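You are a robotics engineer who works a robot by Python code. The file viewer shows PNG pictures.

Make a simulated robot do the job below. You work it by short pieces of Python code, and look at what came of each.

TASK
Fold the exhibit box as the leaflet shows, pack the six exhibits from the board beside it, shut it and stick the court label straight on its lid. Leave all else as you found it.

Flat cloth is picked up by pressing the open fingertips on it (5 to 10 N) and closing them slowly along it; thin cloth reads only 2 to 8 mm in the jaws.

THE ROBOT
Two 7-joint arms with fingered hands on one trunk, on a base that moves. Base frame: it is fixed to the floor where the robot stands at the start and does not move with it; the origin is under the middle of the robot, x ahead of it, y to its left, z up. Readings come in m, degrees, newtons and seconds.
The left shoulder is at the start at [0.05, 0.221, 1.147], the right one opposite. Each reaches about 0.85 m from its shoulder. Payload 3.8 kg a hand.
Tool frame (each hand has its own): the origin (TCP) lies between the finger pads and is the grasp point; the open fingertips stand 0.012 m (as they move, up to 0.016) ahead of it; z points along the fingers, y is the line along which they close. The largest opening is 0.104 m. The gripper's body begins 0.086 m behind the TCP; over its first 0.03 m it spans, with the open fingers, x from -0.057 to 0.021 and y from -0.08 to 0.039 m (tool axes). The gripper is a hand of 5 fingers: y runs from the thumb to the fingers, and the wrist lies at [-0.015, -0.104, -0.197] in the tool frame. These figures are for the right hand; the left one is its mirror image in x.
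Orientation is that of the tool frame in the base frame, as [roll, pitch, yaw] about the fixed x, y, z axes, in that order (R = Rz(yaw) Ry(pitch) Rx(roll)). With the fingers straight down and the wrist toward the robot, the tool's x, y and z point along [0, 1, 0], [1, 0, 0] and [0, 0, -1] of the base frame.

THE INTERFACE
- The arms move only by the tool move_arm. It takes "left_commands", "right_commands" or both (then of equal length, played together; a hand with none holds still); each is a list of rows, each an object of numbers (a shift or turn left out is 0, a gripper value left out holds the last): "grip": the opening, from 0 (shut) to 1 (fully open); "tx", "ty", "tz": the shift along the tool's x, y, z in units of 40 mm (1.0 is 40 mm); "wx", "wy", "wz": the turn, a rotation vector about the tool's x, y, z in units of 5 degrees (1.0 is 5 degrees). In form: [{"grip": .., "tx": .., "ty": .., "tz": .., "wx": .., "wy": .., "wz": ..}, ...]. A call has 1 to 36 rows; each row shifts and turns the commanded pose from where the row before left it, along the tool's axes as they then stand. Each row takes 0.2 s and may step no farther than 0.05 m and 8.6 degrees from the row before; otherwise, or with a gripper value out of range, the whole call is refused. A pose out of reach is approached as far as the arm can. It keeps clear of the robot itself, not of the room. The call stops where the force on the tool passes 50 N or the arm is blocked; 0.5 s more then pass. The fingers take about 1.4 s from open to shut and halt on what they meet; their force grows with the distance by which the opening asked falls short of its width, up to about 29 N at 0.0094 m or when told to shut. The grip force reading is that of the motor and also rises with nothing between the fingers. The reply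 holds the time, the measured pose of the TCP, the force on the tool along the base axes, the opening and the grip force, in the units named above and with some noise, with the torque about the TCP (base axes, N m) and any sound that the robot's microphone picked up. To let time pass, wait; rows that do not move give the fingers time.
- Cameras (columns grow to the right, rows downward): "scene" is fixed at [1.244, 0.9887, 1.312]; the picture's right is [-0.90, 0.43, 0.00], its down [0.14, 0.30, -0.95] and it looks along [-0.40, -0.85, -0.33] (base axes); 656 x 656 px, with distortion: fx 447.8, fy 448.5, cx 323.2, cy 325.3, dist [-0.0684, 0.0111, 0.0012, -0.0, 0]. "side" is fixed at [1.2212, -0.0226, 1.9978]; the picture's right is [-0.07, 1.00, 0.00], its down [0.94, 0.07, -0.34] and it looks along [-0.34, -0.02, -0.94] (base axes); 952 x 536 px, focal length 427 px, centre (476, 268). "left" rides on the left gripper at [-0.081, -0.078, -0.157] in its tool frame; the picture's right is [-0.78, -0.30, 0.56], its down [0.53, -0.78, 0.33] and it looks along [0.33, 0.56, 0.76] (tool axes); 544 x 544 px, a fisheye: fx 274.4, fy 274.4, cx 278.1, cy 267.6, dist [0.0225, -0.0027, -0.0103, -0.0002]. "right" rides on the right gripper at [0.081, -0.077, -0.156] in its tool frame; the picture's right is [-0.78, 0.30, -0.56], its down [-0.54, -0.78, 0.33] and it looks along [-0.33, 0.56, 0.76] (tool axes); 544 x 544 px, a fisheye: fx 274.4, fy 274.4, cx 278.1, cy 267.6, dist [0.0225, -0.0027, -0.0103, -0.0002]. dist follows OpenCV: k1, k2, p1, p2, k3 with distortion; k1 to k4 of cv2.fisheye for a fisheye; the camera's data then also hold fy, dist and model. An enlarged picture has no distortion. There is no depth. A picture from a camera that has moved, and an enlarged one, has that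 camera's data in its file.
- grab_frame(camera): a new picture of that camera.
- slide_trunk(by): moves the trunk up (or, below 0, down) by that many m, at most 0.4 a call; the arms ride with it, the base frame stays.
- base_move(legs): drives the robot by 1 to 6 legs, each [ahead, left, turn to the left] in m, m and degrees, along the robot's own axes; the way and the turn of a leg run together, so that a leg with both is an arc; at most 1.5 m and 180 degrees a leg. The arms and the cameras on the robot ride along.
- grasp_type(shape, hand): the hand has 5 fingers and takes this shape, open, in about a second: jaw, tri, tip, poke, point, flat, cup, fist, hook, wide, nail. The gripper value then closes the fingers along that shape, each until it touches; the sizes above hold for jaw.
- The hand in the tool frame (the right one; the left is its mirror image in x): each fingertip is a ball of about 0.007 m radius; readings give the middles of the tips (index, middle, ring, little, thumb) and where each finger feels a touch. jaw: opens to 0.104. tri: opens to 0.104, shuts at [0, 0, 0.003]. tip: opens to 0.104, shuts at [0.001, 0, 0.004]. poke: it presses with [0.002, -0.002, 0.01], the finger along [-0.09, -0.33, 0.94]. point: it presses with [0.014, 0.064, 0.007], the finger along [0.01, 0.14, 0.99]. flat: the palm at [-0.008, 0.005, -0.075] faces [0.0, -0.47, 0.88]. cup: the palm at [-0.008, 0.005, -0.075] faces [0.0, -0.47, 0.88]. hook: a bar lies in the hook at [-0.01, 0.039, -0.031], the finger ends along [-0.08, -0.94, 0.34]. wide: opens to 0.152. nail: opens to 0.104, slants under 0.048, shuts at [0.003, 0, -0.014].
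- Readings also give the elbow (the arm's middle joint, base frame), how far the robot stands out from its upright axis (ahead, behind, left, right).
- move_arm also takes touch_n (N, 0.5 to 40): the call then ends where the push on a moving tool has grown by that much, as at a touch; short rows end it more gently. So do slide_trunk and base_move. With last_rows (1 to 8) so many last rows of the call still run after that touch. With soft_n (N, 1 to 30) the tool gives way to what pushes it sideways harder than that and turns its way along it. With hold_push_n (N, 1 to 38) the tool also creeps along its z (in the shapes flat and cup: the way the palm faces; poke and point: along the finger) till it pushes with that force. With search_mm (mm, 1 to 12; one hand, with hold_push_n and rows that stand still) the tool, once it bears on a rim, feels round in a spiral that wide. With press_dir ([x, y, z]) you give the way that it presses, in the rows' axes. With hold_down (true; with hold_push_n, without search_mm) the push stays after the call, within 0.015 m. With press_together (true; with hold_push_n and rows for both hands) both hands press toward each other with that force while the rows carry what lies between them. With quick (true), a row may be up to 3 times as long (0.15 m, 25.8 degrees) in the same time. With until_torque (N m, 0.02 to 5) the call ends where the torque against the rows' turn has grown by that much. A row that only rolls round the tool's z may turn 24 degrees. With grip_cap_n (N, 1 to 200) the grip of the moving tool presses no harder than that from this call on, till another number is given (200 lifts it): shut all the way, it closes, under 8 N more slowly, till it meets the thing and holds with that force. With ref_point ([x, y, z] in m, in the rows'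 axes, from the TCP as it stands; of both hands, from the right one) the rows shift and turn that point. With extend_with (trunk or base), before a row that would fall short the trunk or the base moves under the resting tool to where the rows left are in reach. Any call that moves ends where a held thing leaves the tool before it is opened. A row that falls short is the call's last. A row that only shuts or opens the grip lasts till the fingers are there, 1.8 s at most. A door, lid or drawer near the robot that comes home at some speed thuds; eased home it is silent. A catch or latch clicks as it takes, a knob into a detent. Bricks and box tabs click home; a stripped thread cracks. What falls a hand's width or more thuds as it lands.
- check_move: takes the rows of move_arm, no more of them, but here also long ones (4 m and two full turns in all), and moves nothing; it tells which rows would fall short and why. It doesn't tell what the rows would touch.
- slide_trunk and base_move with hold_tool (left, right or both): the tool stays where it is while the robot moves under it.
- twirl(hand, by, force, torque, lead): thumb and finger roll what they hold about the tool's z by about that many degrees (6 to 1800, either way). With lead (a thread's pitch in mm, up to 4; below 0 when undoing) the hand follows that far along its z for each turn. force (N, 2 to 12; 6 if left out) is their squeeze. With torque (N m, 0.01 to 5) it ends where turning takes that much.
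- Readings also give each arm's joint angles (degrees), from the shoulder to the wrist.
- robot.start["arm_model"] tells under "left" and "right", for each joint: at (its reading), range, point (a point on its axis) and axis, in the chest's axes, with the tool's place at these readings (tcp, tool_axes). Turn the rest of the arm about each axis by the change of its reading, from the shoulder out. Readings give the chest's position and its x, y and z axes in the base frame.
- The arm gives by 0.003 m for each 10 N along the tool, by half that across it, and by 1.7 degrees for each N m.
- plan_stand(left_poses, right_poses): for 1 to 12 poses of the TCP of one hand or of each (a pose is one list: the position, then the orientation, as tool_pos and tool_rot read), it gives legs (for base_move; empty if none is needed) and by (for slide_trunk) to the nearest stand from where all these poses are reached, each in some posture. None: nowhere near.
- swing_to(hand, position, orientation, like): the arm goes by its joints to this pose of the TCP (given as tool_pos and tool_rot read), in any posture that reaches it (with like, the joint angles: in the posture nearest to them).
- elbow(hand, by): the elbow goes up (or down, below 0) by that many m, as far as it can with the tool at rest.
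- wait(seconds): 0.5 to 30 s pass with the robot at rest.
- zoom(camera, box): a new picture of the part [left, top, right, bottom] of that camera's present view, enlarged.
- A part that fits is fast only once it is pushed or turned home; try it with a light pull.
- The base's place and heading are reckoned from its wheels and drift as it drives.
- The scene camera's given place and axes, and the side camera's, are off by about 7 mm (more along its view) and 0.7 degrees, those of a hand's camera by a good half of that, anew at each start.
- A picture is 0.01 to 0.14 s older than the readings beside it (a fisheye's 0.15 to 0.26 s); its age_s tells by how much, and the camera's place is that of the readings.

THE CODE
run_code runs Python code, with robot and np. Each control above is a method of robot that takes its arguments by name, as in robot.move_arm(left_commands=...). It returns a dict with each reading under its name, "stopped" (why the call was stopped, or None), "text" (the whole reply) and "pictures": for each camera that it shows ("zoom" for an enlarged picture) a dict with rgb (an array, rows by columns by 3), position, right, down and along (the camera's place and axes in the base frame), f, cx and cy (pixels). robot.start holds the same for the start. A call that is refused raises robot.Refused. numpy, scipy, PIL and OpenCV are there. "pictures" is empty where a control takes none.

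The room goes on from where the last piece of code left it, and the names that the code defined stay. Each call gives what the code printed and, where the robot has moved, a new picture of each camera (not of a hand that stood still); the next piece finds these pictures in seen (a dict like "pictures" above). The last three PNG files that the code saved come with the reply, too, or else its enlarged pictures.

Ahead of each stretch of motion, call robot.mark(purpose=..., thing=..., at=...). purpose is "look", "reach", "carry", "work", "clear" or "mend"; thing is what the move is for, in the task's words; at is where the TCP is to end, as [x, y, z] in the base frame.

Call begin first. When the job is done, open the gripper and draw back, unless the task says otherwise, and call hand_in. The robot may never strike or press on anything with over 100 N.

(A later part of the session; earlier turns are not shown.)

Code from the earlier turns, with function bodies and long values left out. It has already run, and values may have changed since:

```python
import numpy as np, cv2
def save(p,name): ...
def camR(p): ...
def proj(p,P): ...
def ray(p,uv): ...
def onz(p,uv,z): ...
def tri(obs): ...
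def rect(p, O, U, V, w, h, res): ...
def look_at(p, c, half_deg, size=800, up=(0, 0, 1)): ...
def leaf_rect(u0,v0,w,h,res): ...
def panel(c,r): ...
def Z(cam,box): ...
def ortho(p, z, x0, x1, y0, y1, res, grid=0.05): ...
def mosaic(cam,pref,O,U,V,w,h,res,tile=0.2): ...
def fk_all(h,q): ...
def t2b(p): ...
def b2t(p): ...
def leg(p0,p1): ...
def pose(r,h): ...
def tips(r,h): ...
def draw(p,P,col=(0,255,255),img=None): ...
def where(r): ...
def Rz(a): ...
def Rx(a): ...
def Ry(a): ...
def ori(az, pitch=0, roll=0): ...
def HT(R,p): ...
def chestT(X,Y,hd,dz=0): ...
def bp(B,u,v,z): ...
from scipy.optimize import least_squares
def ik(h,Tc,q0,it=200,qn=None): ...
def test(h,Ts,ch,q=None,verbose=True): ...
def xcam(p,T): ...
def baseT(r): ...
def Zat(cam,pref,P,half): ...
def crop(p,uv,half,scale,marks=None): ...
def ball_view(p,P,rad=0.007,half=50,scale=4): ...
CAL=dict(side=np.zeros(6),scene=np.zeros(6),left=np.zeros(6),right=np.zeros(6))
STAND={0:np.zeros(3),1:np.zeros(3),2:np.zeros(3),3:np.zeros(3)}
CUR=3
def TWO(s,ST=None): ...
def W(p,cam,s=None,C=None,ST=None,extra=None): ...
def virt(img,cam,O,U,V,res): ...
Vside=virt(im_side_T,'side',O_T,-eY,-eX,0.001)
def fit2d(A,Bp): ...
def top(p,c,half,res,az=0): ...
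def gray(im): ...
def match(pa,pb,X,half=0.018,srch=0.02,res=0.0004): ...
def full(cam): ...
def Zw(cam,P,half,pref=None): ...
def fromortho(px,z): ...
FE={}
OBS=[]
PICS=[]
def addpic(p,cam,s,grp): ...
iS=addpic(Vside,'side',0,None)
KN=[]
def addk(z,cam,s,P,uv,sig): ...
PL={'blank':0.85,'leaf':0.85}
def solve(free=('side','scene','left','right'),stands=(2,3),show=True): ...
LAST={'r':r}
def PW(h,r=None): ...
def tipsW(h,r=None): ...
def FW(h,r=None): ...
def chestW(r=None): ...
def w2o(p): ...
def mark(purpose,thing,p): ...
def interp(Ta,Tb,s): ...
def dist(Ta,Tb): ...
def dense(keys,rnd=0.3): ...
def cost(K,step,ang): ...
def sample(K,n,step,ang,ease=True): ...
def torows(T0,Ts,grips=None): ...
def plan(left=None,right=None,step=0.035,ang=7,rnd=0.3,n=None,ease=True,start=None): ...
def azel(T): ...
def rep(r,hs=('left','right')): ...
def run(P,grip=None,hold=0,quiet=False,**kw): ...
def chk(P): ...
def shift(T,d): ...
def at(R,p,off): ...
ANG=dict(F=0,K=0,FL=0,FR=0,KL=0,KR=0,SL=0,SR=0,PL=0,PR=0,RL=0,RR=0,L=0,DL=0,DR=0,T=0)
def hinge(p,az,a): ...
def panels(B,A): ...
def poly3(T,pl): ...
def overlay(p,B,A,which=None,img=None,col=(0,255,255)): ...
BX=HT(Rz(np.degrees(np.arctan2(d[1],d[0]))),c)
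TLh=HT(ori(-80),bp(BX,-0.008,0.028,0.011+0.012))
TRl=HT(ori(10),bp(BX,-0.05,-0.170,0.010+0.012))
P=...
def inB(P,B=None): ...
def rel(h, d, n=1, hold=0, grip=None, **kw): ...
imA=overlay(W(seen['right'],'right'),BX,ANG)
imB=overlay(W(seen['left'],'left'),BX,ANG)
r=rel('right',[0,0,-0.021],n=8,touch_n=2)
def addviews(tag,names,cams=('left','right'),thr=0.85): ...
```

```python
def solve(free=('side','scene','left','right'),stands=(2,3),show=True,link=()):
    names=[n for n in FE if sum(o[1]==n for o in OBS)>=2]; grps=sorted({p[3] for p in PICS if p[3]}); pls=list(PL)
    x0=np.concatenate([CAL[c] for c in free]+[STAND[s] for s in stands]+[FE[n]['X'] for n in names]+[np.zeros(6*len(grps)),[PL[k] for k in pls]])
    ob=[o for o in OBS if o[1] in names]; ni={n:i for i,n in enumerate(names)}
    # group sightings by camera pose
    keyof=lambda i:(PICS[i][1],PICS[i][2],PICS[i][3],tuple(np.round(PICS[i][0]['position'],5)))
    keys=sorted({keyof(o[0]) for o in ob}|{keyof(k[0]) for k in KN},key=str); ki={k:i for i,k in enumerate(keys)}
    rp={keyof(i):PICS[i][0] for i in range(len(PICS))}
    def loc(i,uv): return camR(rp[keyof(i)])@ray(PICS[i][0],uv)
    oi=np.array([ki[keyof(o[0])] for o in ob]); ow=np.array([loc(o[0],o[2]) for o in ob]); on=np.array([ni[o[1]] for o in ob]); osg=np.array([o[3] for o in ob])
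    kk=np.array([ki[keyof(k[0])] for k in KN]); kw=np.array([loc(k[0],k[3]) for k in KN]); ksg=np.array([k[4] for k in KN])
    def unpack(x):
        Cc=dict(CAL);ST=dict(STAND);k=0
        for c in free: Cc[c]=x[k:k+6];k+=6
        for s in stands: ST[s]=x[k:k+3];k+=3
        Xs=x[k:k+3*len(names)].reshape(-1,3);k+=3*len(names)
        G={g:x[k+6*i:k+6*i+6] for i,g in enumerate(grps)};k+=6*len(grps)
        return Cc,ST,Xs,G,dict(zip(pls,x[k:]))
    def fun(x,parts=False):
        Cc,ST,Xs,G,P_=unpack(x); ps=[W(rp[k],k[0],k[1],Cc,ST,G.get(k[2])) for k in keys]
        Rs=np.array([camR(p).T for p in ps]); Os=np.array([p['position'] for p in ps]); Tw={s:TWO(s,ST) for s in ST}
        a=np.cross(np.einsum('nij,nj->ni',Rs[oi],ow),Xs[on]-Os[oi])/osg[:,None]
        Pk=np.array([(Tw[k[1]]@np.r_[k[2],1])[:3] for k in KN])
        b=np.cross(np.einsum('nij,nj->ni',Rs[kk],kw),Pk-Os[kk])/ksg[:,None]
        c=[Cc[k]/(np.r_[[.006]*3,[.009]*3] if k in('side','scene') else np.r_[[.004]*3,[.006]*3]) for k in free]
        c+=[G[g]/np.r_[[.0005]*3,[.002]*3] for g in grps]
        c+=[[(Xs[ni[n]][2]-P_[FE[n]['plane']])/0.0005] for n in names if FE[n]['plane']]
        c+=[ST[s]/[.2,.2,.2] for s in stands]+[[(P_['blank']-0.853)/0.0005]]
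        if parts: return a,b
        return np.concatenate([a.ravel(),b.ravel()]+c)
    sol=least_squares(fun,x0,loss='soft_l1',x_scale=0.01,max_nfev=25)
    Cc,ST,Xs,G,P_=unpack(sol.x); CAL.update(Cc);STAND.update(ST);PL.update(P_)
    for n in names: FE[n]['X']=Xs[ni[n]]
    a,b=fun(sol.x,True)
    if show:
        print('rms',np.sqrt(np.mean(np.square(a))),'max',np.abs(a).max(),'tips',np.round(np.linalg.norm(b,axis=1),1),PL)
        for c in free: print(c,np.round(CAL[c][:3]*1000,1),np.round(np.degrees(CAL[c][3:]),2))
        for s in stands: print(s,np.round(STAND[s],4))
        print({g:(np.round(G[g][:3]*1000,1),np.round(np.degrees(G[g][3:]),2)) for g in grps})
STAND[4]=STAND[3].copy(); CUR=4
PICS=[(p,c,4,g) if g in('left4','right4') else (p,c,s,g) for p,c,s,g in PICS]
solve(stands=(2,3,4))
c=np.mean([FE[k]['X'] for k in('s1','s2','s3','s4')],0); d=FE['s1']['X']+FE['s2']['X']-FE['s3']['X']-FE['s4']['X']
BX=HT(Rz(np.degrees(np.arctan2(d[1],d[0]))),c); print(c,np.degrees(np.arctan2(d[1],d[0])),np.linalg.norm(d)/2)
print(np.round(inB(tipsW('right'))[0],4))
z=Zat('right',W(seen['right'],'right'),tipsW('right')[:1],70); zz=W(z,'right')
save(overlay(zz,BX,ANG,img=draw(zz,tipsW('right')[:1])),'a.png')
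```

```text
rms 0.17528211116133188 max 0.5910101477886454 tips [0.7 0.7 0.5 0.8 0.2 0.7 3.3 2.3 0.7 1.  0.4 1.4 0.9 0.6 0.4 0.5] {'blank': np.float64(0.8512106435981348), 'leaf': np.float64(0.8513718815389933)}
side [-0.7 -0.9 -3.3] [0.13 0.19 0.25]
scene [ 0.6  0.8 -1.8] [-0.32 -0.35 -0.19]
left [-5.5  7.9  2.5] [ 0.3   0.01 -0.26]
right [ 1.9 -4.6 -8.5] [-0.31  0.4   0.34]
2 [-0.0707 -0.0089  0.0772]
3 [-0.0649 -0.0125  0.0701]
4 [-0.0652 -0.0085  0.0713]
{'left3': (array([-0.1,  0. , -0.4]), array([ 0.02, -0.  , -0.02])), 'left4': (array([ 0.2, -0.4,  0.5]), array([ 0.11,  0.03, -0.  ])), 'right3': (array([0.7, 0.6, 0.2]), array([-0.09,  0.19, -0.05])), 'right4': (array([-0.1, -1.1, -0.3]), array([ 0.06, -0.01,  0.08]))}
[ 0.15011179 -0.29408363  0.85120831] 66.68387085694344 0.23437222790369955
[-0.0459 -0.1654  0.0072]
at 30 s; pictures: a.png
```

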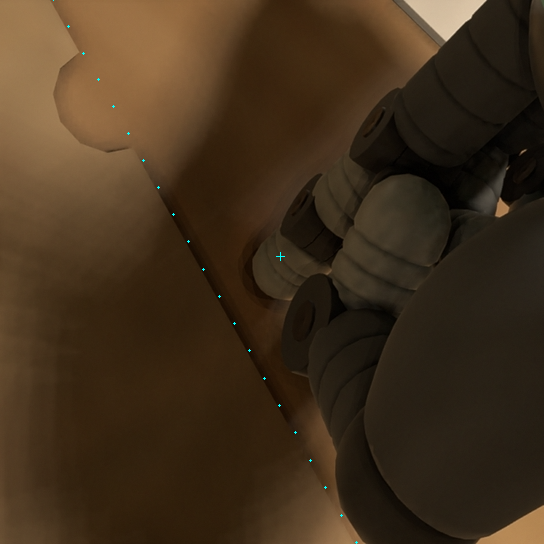

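```python
ub,vb=BX[:3,0],BX[:3,1]
mark('work','exhibit box front wall',bp(BX,-0.046,-0.05,0.07))
r=rel('right',vb*0.018,n=10,touch_n=9); print(np.round(inB(tipsW('right'))[0],4),r['right_fingertips'][0],BX[:3,:3].T@FW('right'),BX[:3,:3].T@FW('left'))
z=Zat('right',W(seen['right'],'right'),tipsW('right')[:1],70); zz=W(z,'right')
save(overlay(zz,BX,ANG,img=draw(zz,tipsW('right')[:1])),'a.png')
```

```text
t 32.0 stopped: None {'left_still pressing with': 22, 'right_touch': [[0.0024, 0.0041, 0.0105], None, None, None, None], "right joints allow a turn about the tool's z of": [40.0, -50.0]}
  right [ 0.2675 -0.3976  0.8622] az,roll,pitch [10.   0.   0.2] F [ 2.8 -0.8  3.3] gap 0.0 gf 0.0 q [ 71.   4. -53.  54.  28. -67.  34.]
[-0.0457 -0.1506  0.0065] [0.0014, 0.0031, 0.0045] [ 0.3910336  -2.87525525  3.3       ] [-0.58592422 -1.31783641 22.4       ]
at 32 s; pictures: scene, right, side, a.png
```

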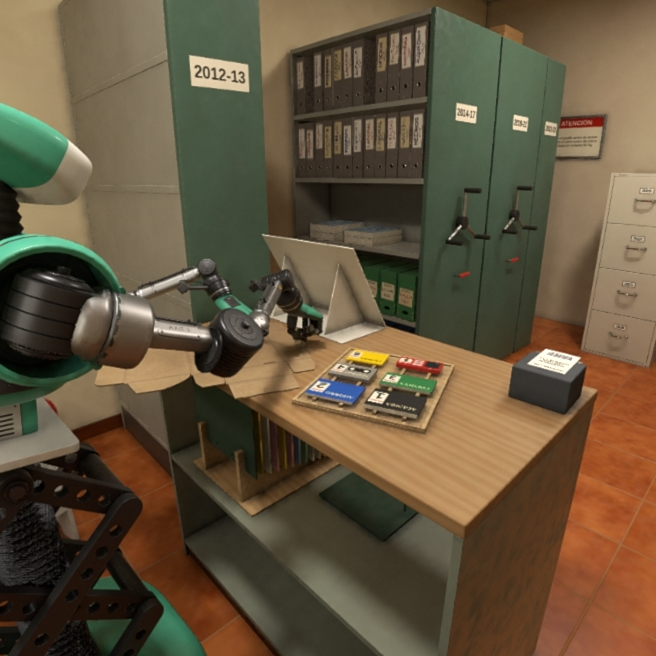

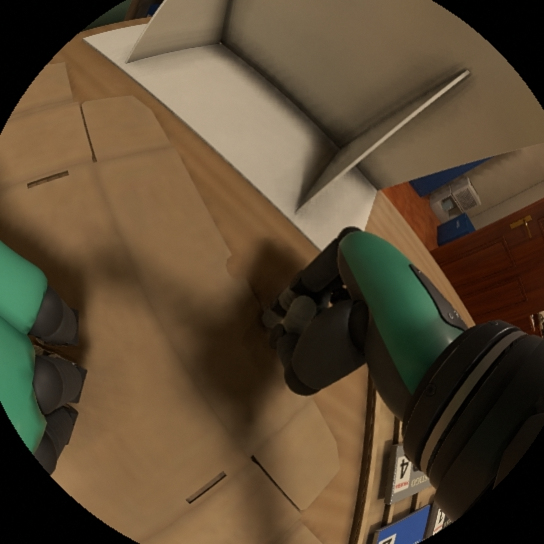

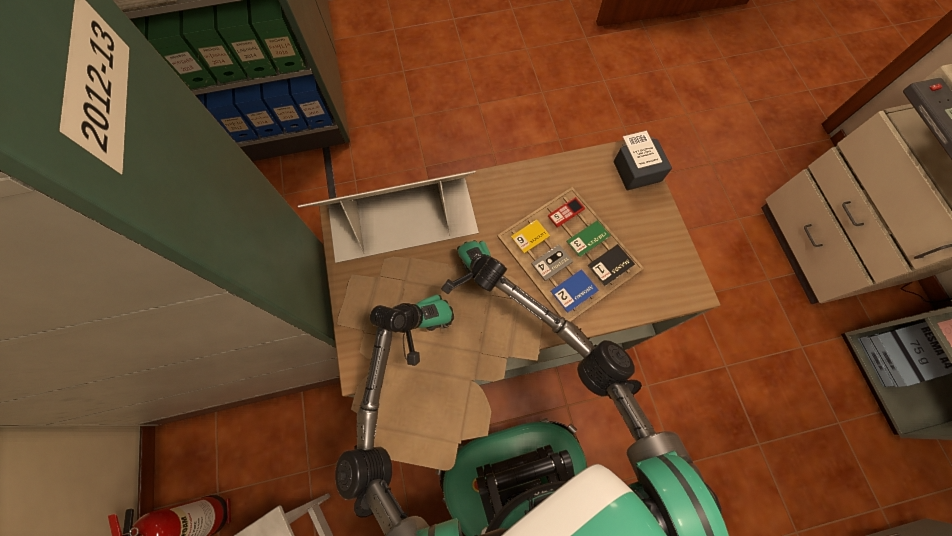

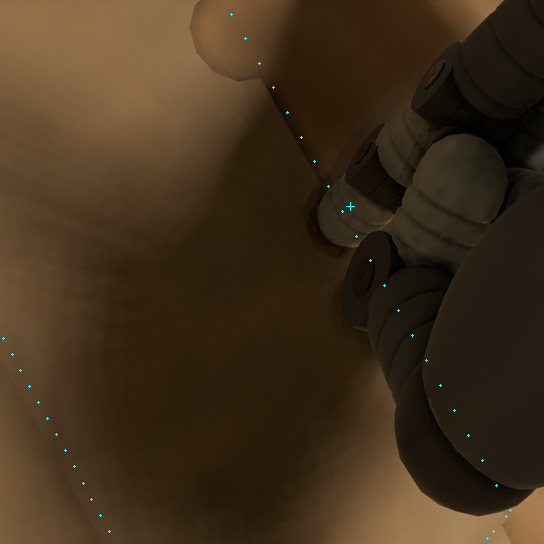

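```python
mark('mend','exhibit box front wall',bp(BX,-0.046,-0.155,0.025))
T1=HT(ori(-15,-12),bp(BX,-0.046,-0.152,0.026))
P=plan(right=[shift(PW('right'),[0,0,0.015]),T1]); chk(P); r=run(P)
r=robot.grasp_type(shape='nail',hand='right'); LAST['r']=r; print(r['right_fingertips'],r['right_finger_gap'])
r=rel('right',[0,0,0],n=1,grip=0.2); print(r['right_fingertips']); print(np.round(inB(tipsW('right')),4))
```

```text
right: every row is in reach
right fingertips at the last pose, as now bent (base frame): [[0.762, -0.078, 0.871], [0.758, -0.066, 0.922], [0.761, -0.051, 0.931], [0.761, -0.039, 0.938], [0.758, -0.081, 0.916]]
t 34.3 stopped: None {'left_still pressing with': 22, "right joints allow a turn about the tool's z of": [0.0, -50.0]}
  right [ 0.2697 -0.395   0.8761] az,roll,pitch [-13.6   0.  -11.5] F [-0.   1.6 -0.2] gap 0.0 gf 0.1 q [ 89. -15. -65.  13.  43. -69.  46.]
[[-0.0008, 0.056, 0.0035], [-0.0086, -0.0043, -0.0469], [-0.0252, -0.0081, -0.0559], [-0.0364, -0.0091, -0.0611], [-0.0003, -0.0566, 0.0034]] 0.0966
t 38.0 stopped: None {'left_still pressing with': 22, "right joints allow a turn about the tool's z of": [0.0, -40.0]}
  right [ 0.2695 -0.3949  0.8756] az,roll,pitch [-13.5   0.1 -11.5] F [0.1 0.1 0.5] gap 0.0206 gf 0.1 q [ 89. -16. -62.  11.  41. -69.  46.]
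[[0.0021, 0.0177, -0.0136], [-0.0086, -0.0043, -0.0469], [-0.0244, -0.0069, -0.0549], [-0.0361, -0.0083, -0.0612], [0.0016, -0.0183, -0.0151]]
[[-0.0398 -0.169   0.0342]
 [-0.053  -0.1561  0.0712]
 [-0.0687 -0.1578  0.0795]
 [-0.0803 -0.1597  0.086 ]
 [-0.0463 -0.1346  0.0428]]
at 38 s; pictures: scene, right, side
```

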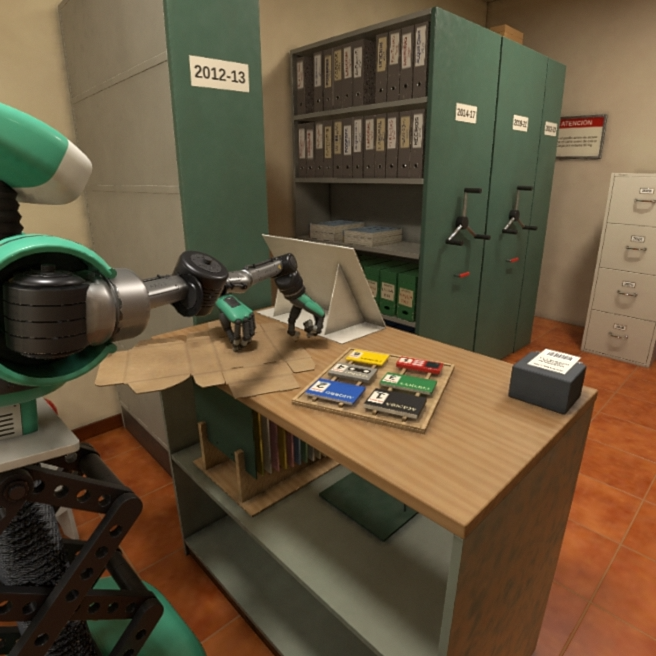

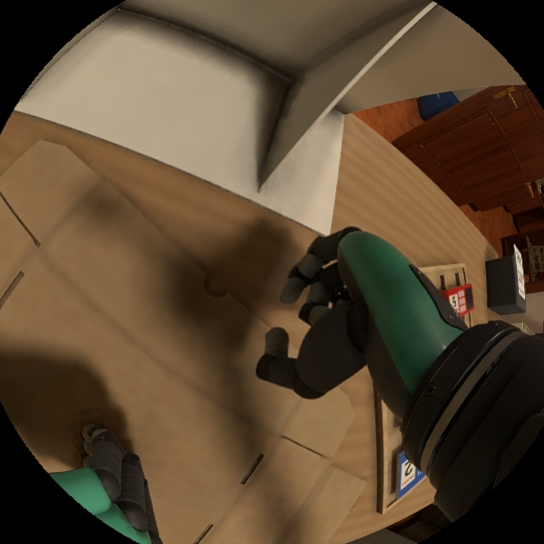

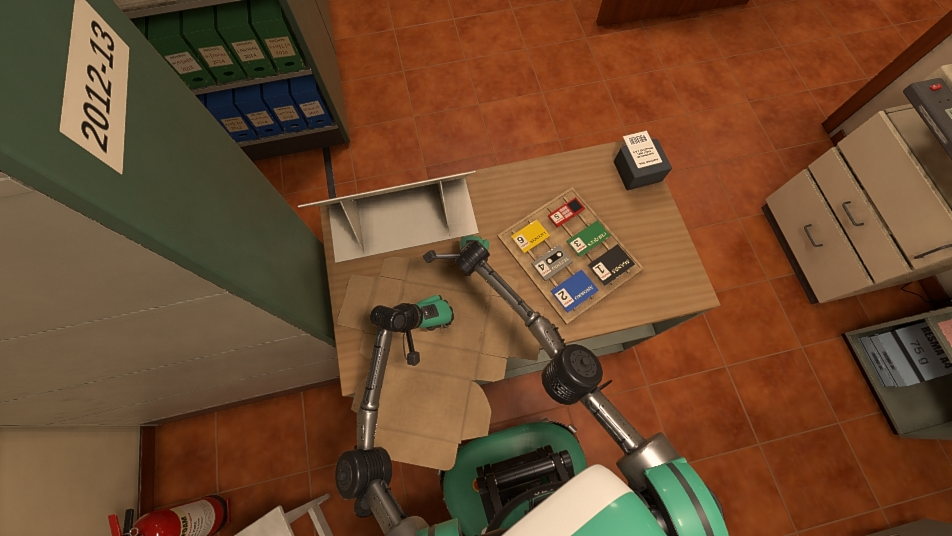

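```python
idx=np.array(r['right_fingertips'][0])
T1=at(ori(-15,-6),bp(BX,-0.044,-0.170,0.015),idx)
P=plan(right=[T1],step=0.012); r=run(P)
r=rel('right',[0,0,-0.014],n=10,touch_n=2.5); print(np.round(inB(tipsW('right'))[[0,4]],4),r['right_fingertips'][0])
r=rel('right',[0,0,0],n=3,hold_push_n=3); print(np.round(inB(tipsW('right'))[[0,4]],4),r['right_fingertips'][0])
pf=W(robot.grab_frame(camera='right')['pictures']['right'],'right')
z=Zat('right',pf,tipsW('right')[:1],55); zz=W(z,'right')
z2=Zw('scene',tipsW('right')[:1],30)
save(np.hstack([cv2.resize(overlay(zz,BX,ANG,img=draw(zz,tipsW('right')[:1])),(656,656)),z2['rgb']]),'a.png')
```

```text
t 38.9 stopped: None {'left_still pressing with': 22, "right joints allow a turn about the tool's z of": [10.0, -60.0]}
  right [ 0.2705 -0.4011  0.8524] az,roll,pitch [-15.   -0.1  -6.1] F [-1.   0.5 -0.4] gap 0.0206 gf 0.1 q [ 82.  -6. -68.  33.  36. -72.  58.]
t 41.1 stopped: stopped in row 9 (right hand): the force on the tool changed by as much as was asked; the commanded pose now lies on the row's line, as far along as the tool got {'left_still pressing with': 22, 'right_touch': [[0.005, 0.022, -0.0068], None, None, None, None], "right joints allow a turn about the tool's z of": [10.0, -60.0], 'stopped in row 9 (right hand)': "the force on the tool changed by as much as was asked; the commanded pose now lies on the row's line, as far along as the tool got"}
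  right [ 0.2714 -0.4004  0.8461] az,roll,pitch [-14.9   0.   -6.1] F [-0.6  0.7  0.9] gap 0.0206 gf 0.0 q [ 85.  -5. -79.  32.  47. -68.  60.]
[[-0.044  -0.1719  0.0078]
 [-0.0504 -0.1368  0.0119]] [0.0028, 0.0176, -0.0149]
t 42.2 stopped: None {'left_still pressing with': 22, 'right_touch': [[0.0042, 0.0219, -0.0072], None, None, None, None], "right joints allow a turn about the tool's z of": [10.0, -60.0]}
  right [ 0.271  -0.3998  0.8459] az,roll,pitch [-15.1   0.1  -5.9] F [ 0.4 -1.3  2.5] gap 0.0212 gf 0.1 q [ 85.  -5. -79.  32.  46. -68.  61.]
[[-0.0439 -0.1711  0.0074]
 [-0.0501 -0.1362  0.0116]] [0.0027, 0.0174, -0.0146]
at 42 s; pictures: scene, right, side, a.png
```

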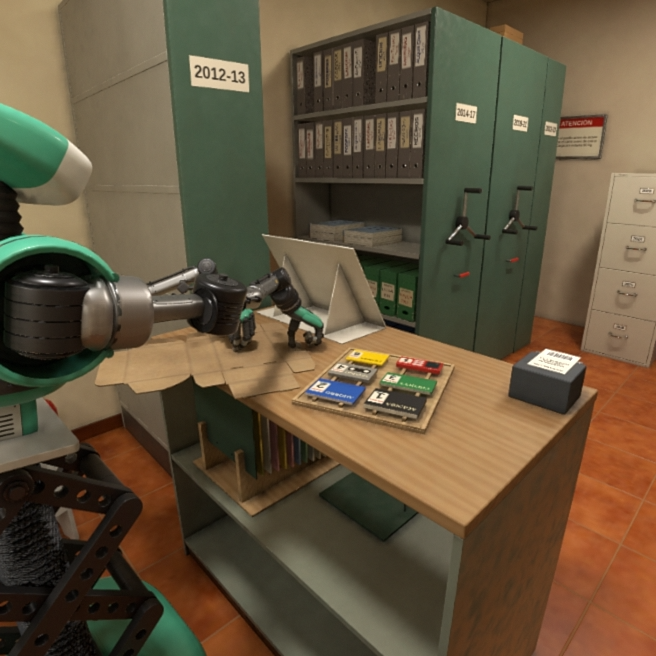

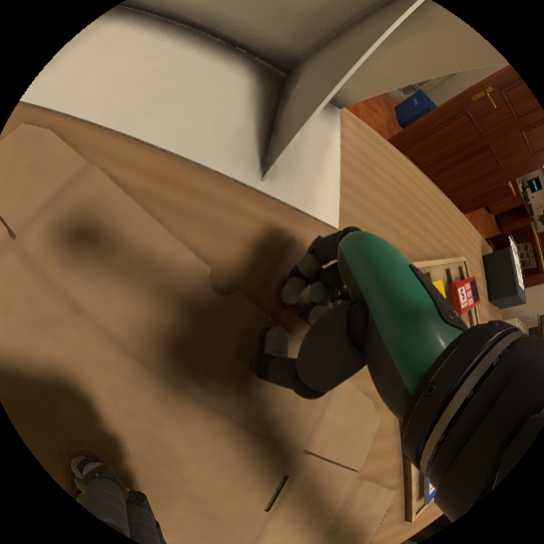

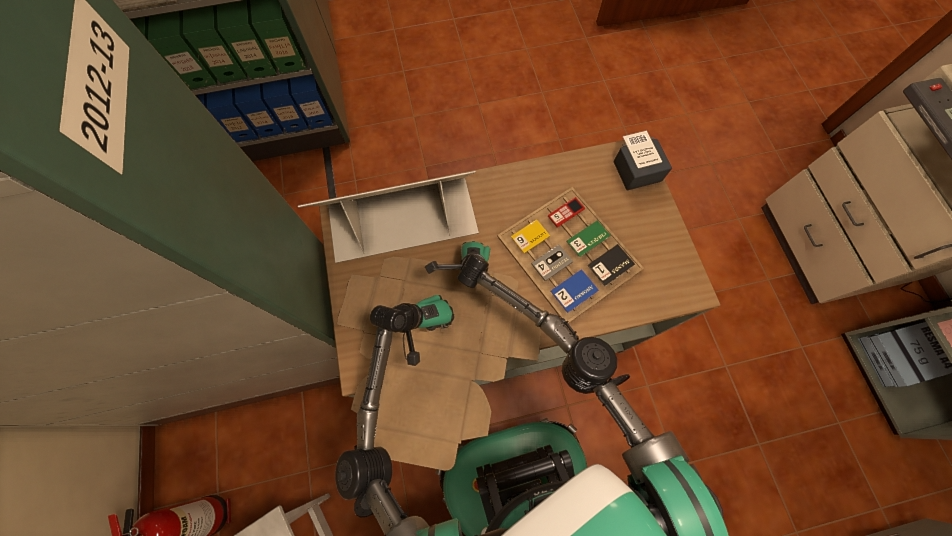

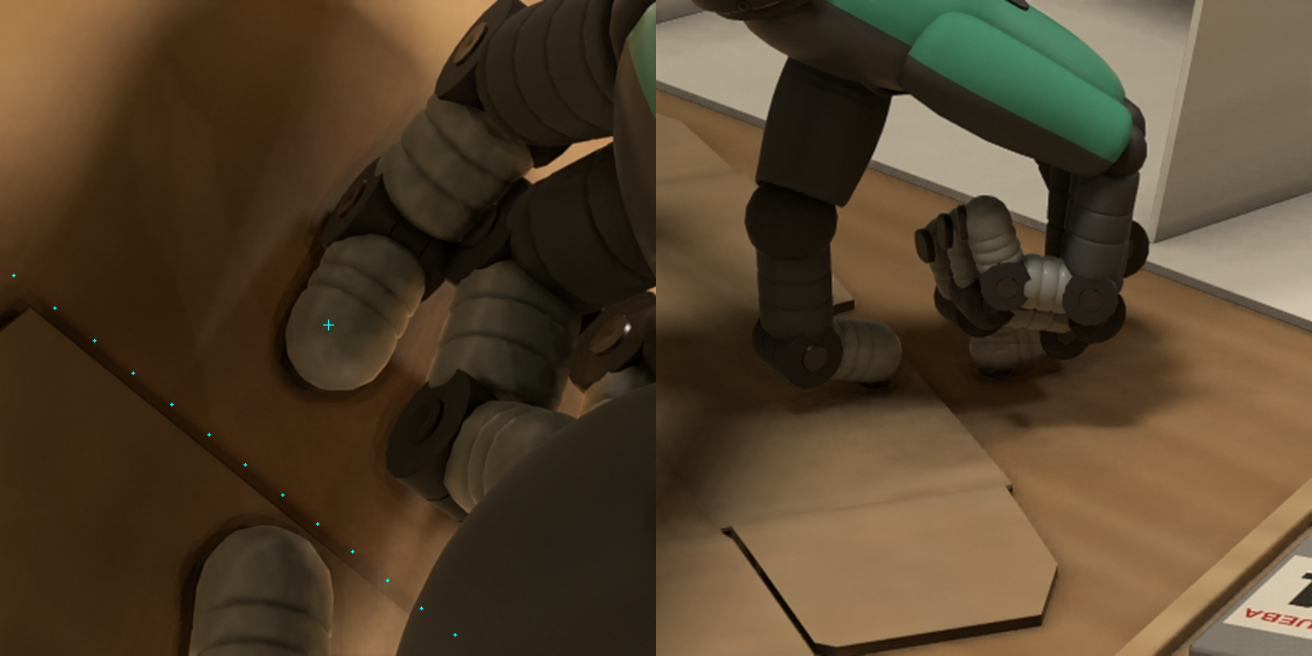

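```python
mark('work','exhibit box front wall',bp(BX,-0.046,-0.05,0.07))
def st(h='right'):
    r=LAST['r']; print('   tips',np.round(inB(tipsW(h))[[0,4]],4).tolist(),r[h+'_fingertips'][0],'Fbox',np.round(BX[:3,:3].T@FW(h),1),'touch',r.get(h+'_touch'))
r=rel('right',vb*0.019,n=10,hold_push_n=3); st()
z=Zat('right',pf,tipsW('right')[:1],55); zz=W(z,'right')
z2=Zw('scene',tipsW('right')[:1],30)
save(np.hstack([cv2.resize(overlay(zz,BX,ANG,img=draw(zz,tipsW('right')[:1])),(656,656)),z2['rgb']]),'a.png')
```

```text
t 44.5 stopped: None {'left_still pressing with': 22, 'right_touch': [[0.0045, 0.017, -0.007], None, None, None, None], "right joints allow a turn about the tool's z of": [10.0, -70.0]}
  right [ 0.255  -0.3927  0.8455] az,roll,pitch [-15.1   0.   -5.8] F [ 3.7 -0.4  3.3] gap 0.0211 gf 0.0 q [ 84.  -1. -80.  42.  45. -72.  66.]
   tips [[-0.0442, -0.1551, 0.005], [-0.0498, -0.1186, 0.0112]] [0.002, 0.019, -0.0127] Fbox [ 1.1 -3.6  3.3] touch [[0.0045, 0.017, -0.007], None, None, None, None]
at 44 s; pictures: scene, right, side, a.png
```

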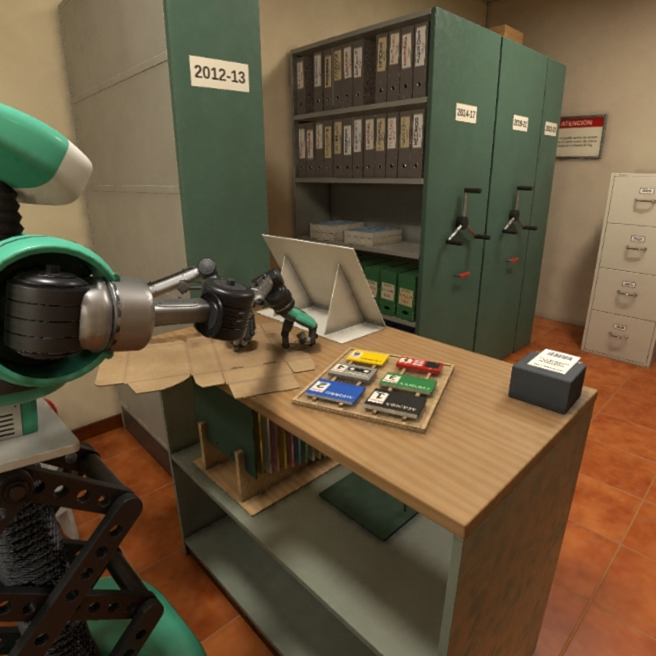

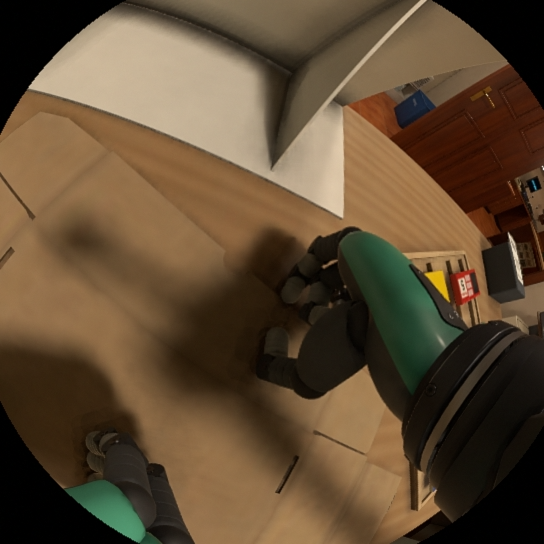

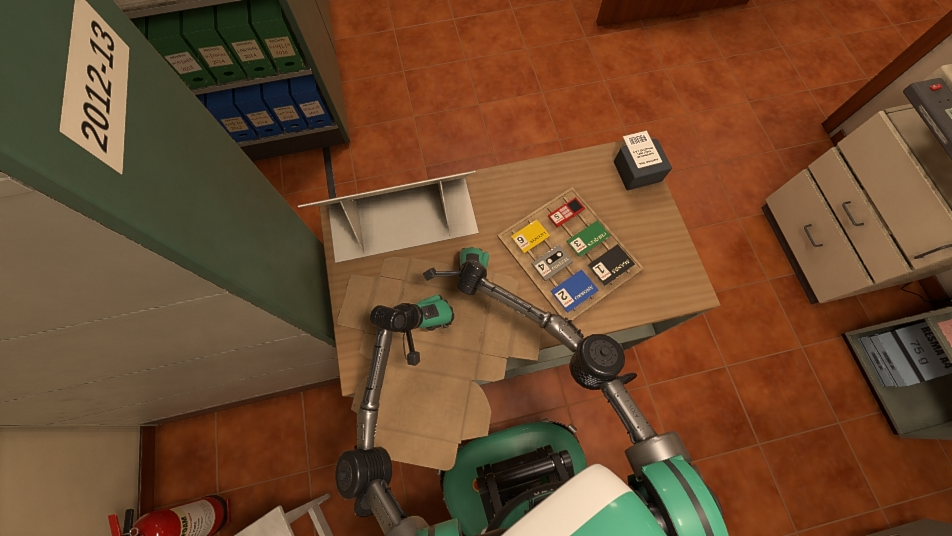

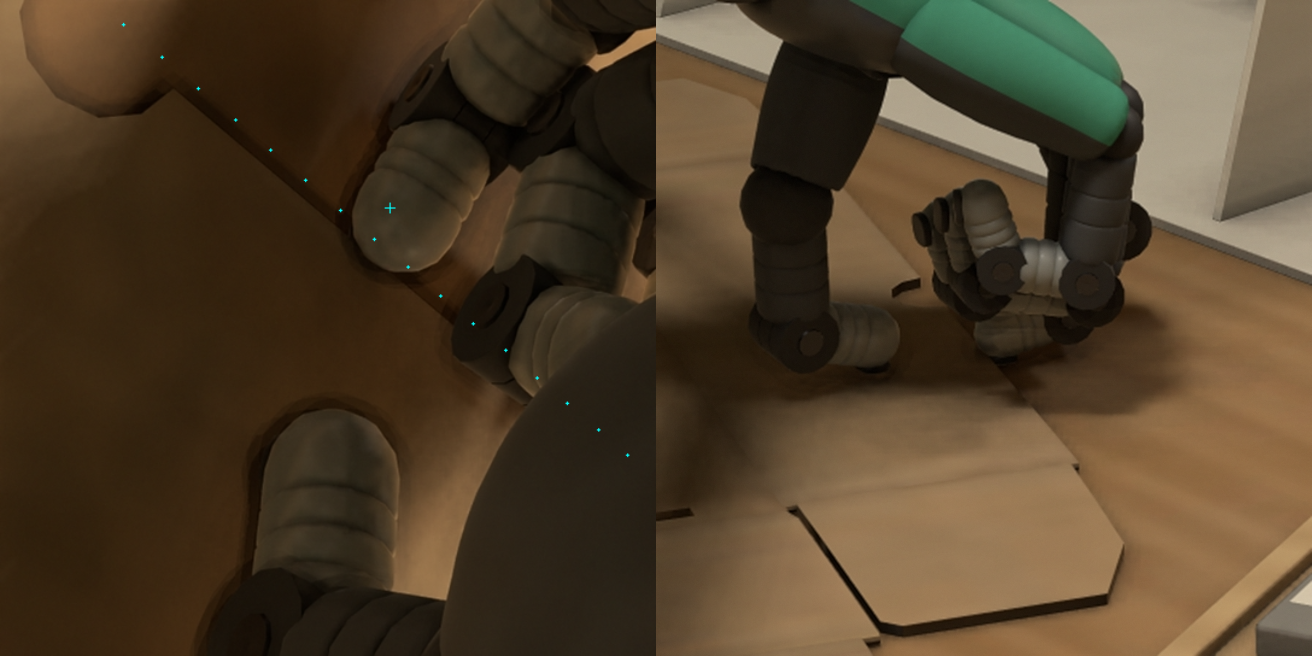

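```python
r=rel('right',vb*0.005,n=4,hold=2); st(); print(BX[:3,:3].T@FW('left'))
def closeup(P,name='a.png',hr=55,hs=30,B=None,A=None):
    pf=W(robot.grab_frame(camera='right')['pictures']['right'],'right')
    zz=W(Zat('right',pf,np.atleast_2d(P),hr),'right'); z2=Zw('scene',P,hs)
    save(np.hstack([cv2.resize(zz['rgb'],(656,656)),z2['rgb']]),name)
closeup(tipsW('right')[:1])
```

```text
t 46.1 stopped: None {'left_still pressing with': 22, 'right_touch': [[0.0039, 0.0175, -0.0071], None, None, None, None], "right joints allow a turn about the tool's z of": [20.0, -70.0]}
  right [ 0.2541 -0.3938  0.8457] az,roll,pitch [-15.2   0.1  -5.8] F [10.8 -2.2  3.5] gap 0.0235 gf 0.1 q [ 84.  -0. -80.  44.  44. -73.  67.]
   tips [[-0.0454, -0.1559, 0.0053], [-0.0512, -0.1183, 0.0114]] [0.002, 0.0202, -0.0129] Fbox [  2.3 -10.8   3.5] touch [[0.0039, 0.0175, -0.0071], None, None, None, None]
[-1.84988786  1.91518012 23.7       ]
at 46 s; pictures: scene, side, a.png
```

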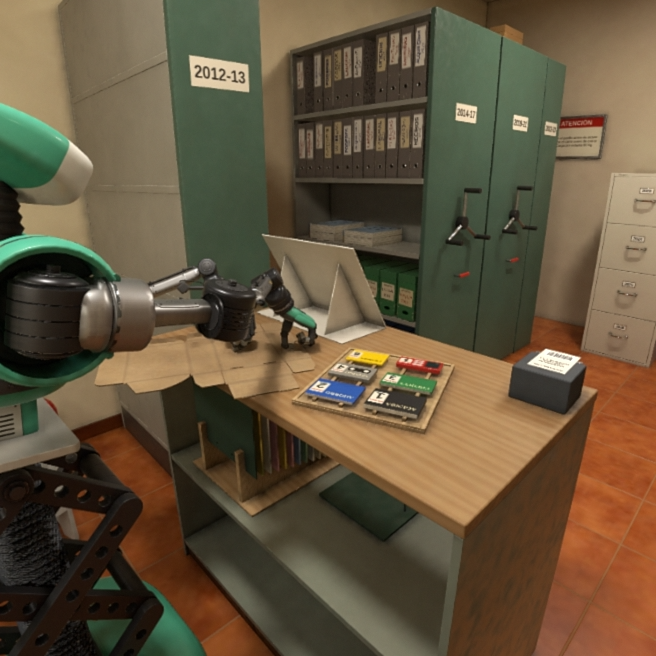

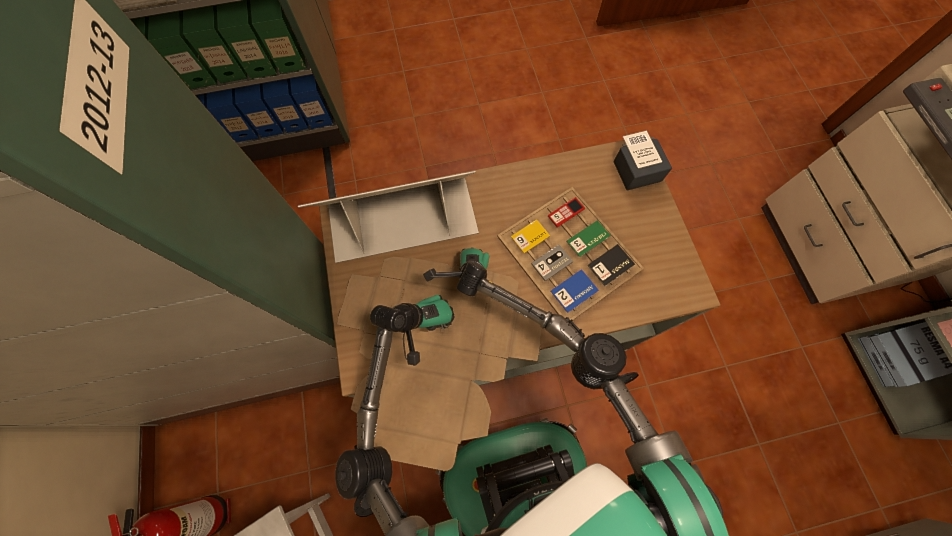

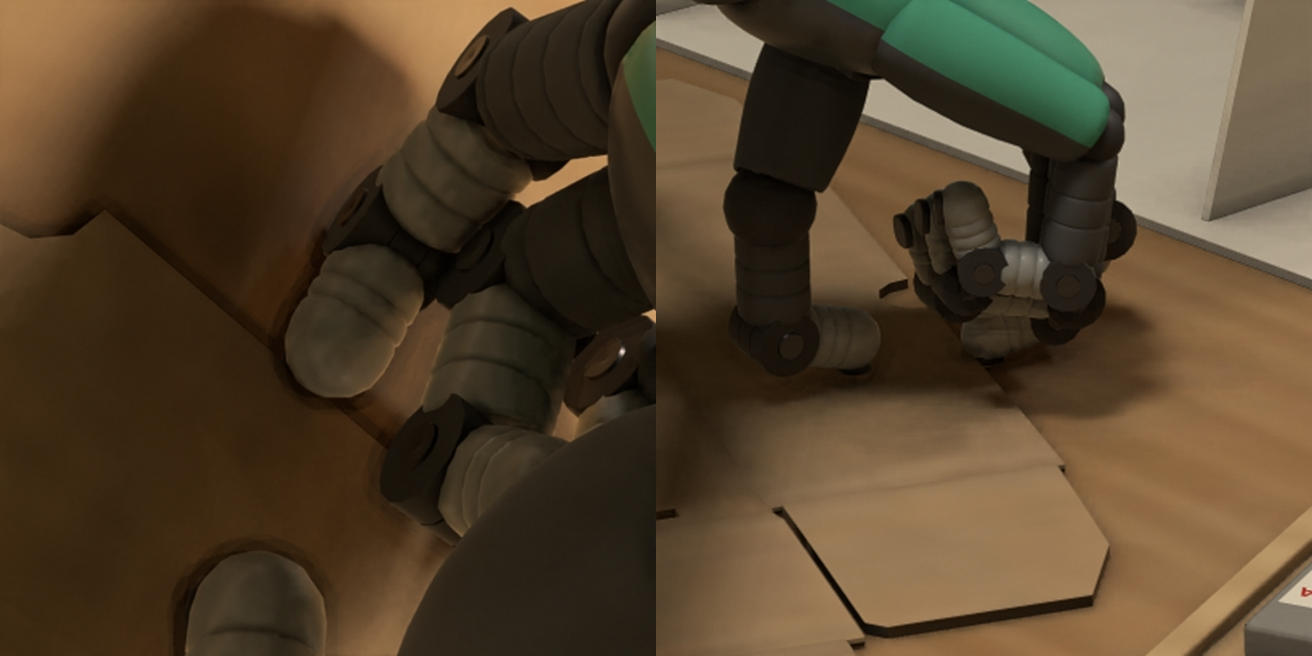

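```python
def relpath(h,D,hold=0,**kw):
    R=PW(h)[:3,:3]; D=np.vstack([np.zeros(3),D]); rows=[]
    for d in np.diff(D,axis=0):
        t=R.T@d/0.04; rows.append(dict(tx=float(t[0]),ty=float(t[1]),tz=float(t[2])))
    rows+=[dict(tx=0.0) for _ in range(hold)]
    r=robot.move_arm(**{h+'_commands':rows},**kw); LAST['r']=r; rep(r,[h]); return r
zz_=np.array([0,0,1.])
def arcF(th,L=0.066): t=np.radians(th); return vb*L*(1-np.cos(t))+zz_*L*np.sin(t)
r=relpath('right',[arcF(t) for t in [2,4,7,11,15,20,25,30]],hold=2); st(); closeup(tipsW('right')[:1],hs=40)
```

```text
t 48.2 stopped: None {'left_still pressing with': 22, 'right_touch': [[0.0066, 0.0131, -0.008], None, None, None, None], "right joints allow a turn about the tool's z of": [20.0, -80.0]}
  right [ 0.245  -0.3924  0.8767] az,roll,pitch [-15.5   0.   -6. ] F [10.2 -3.9  0.5] gap 0.0218 gf 0.1 q [ 86.   2. -78.  49.  45. -78.  68.]
   tips [[-0.0474, -0.1434, 0.0391], [-0.0534, -0.1094, 0.0424]] [0.0029, 0.0164, -0.0154] Fbox [  0.4 -10.9   0.5] touch [[0.0066, 0.0131, -0.008], None, None, None, None]
at 48 s; pictures: scene, right, side, a.png
```

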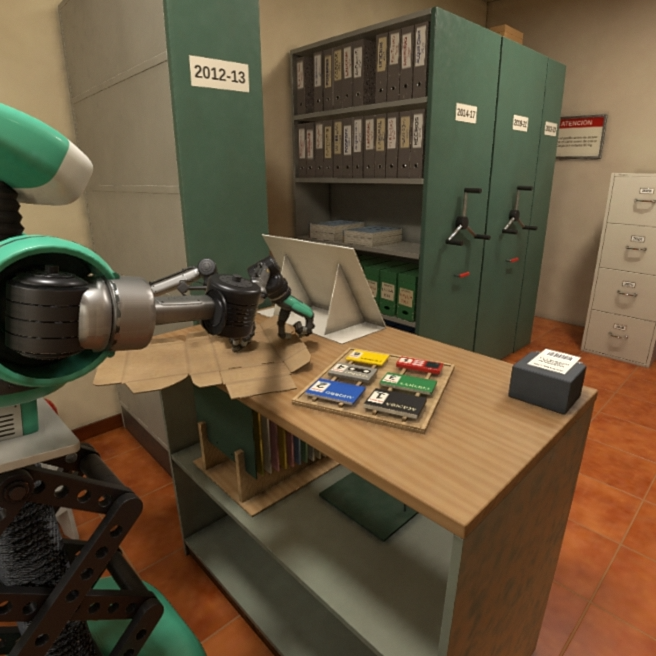

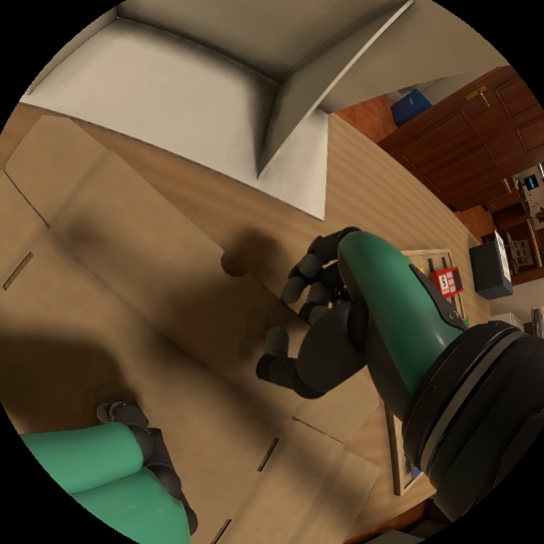

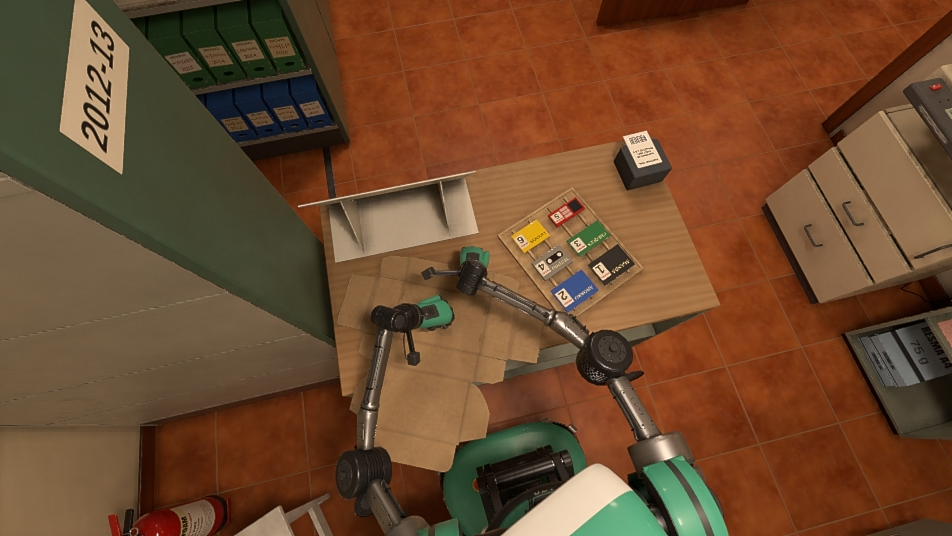

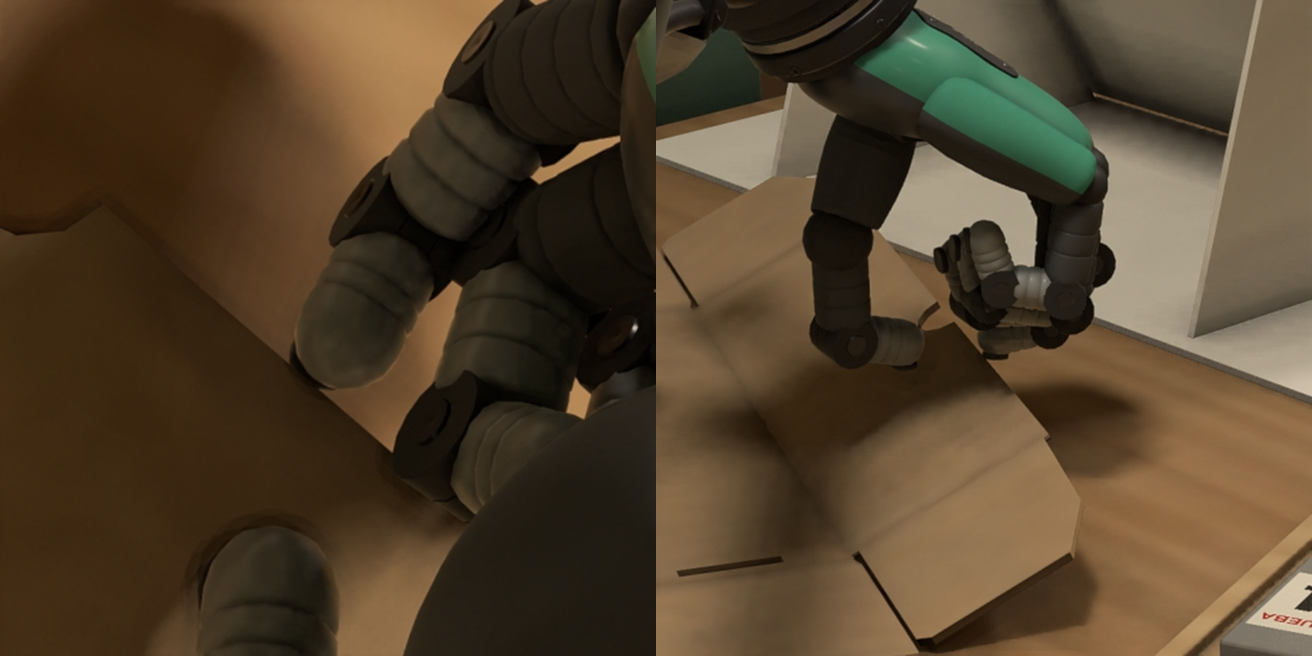

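```python
r=relpath('right',[arcF(t,L)-arcF(30)+vb*(0.066-L) for t,L in [(36,.066),(43,.0655),(50,.065),(57,.0645),(64,.064),(70,.064),(75,.064),(78,.064)]],hold=2); st()
zA=Z('side',[335,235,555,400]); zS=Z('scene',[215,290,345,420]); save(zS,'a.png')
r_hold=r
```

```text
t 50.4 stopped: None {'left_still pressing with': 22, "right joints allow a turn about the tool's z of": [40.0, -100.0]}
  right [ 0.2    -0.3694  0.9065] az,roll,pitch [-15.    0.1  -5.9] F [-0.4  0.7  0.4] gap 0.0206 gf 0.0 q [ 86.   5. -77.  64.  44. -86.  74.]
   tips [[-0.0456, -0.0937, 0.0672], [-0.0503, -0.0589, 0.0722]] [0.0012, 0.0172, -0.0137] Fbox [0.5 0.7 0.4] touch None
at 50 s; pictures: scene, right, side, a.png
```

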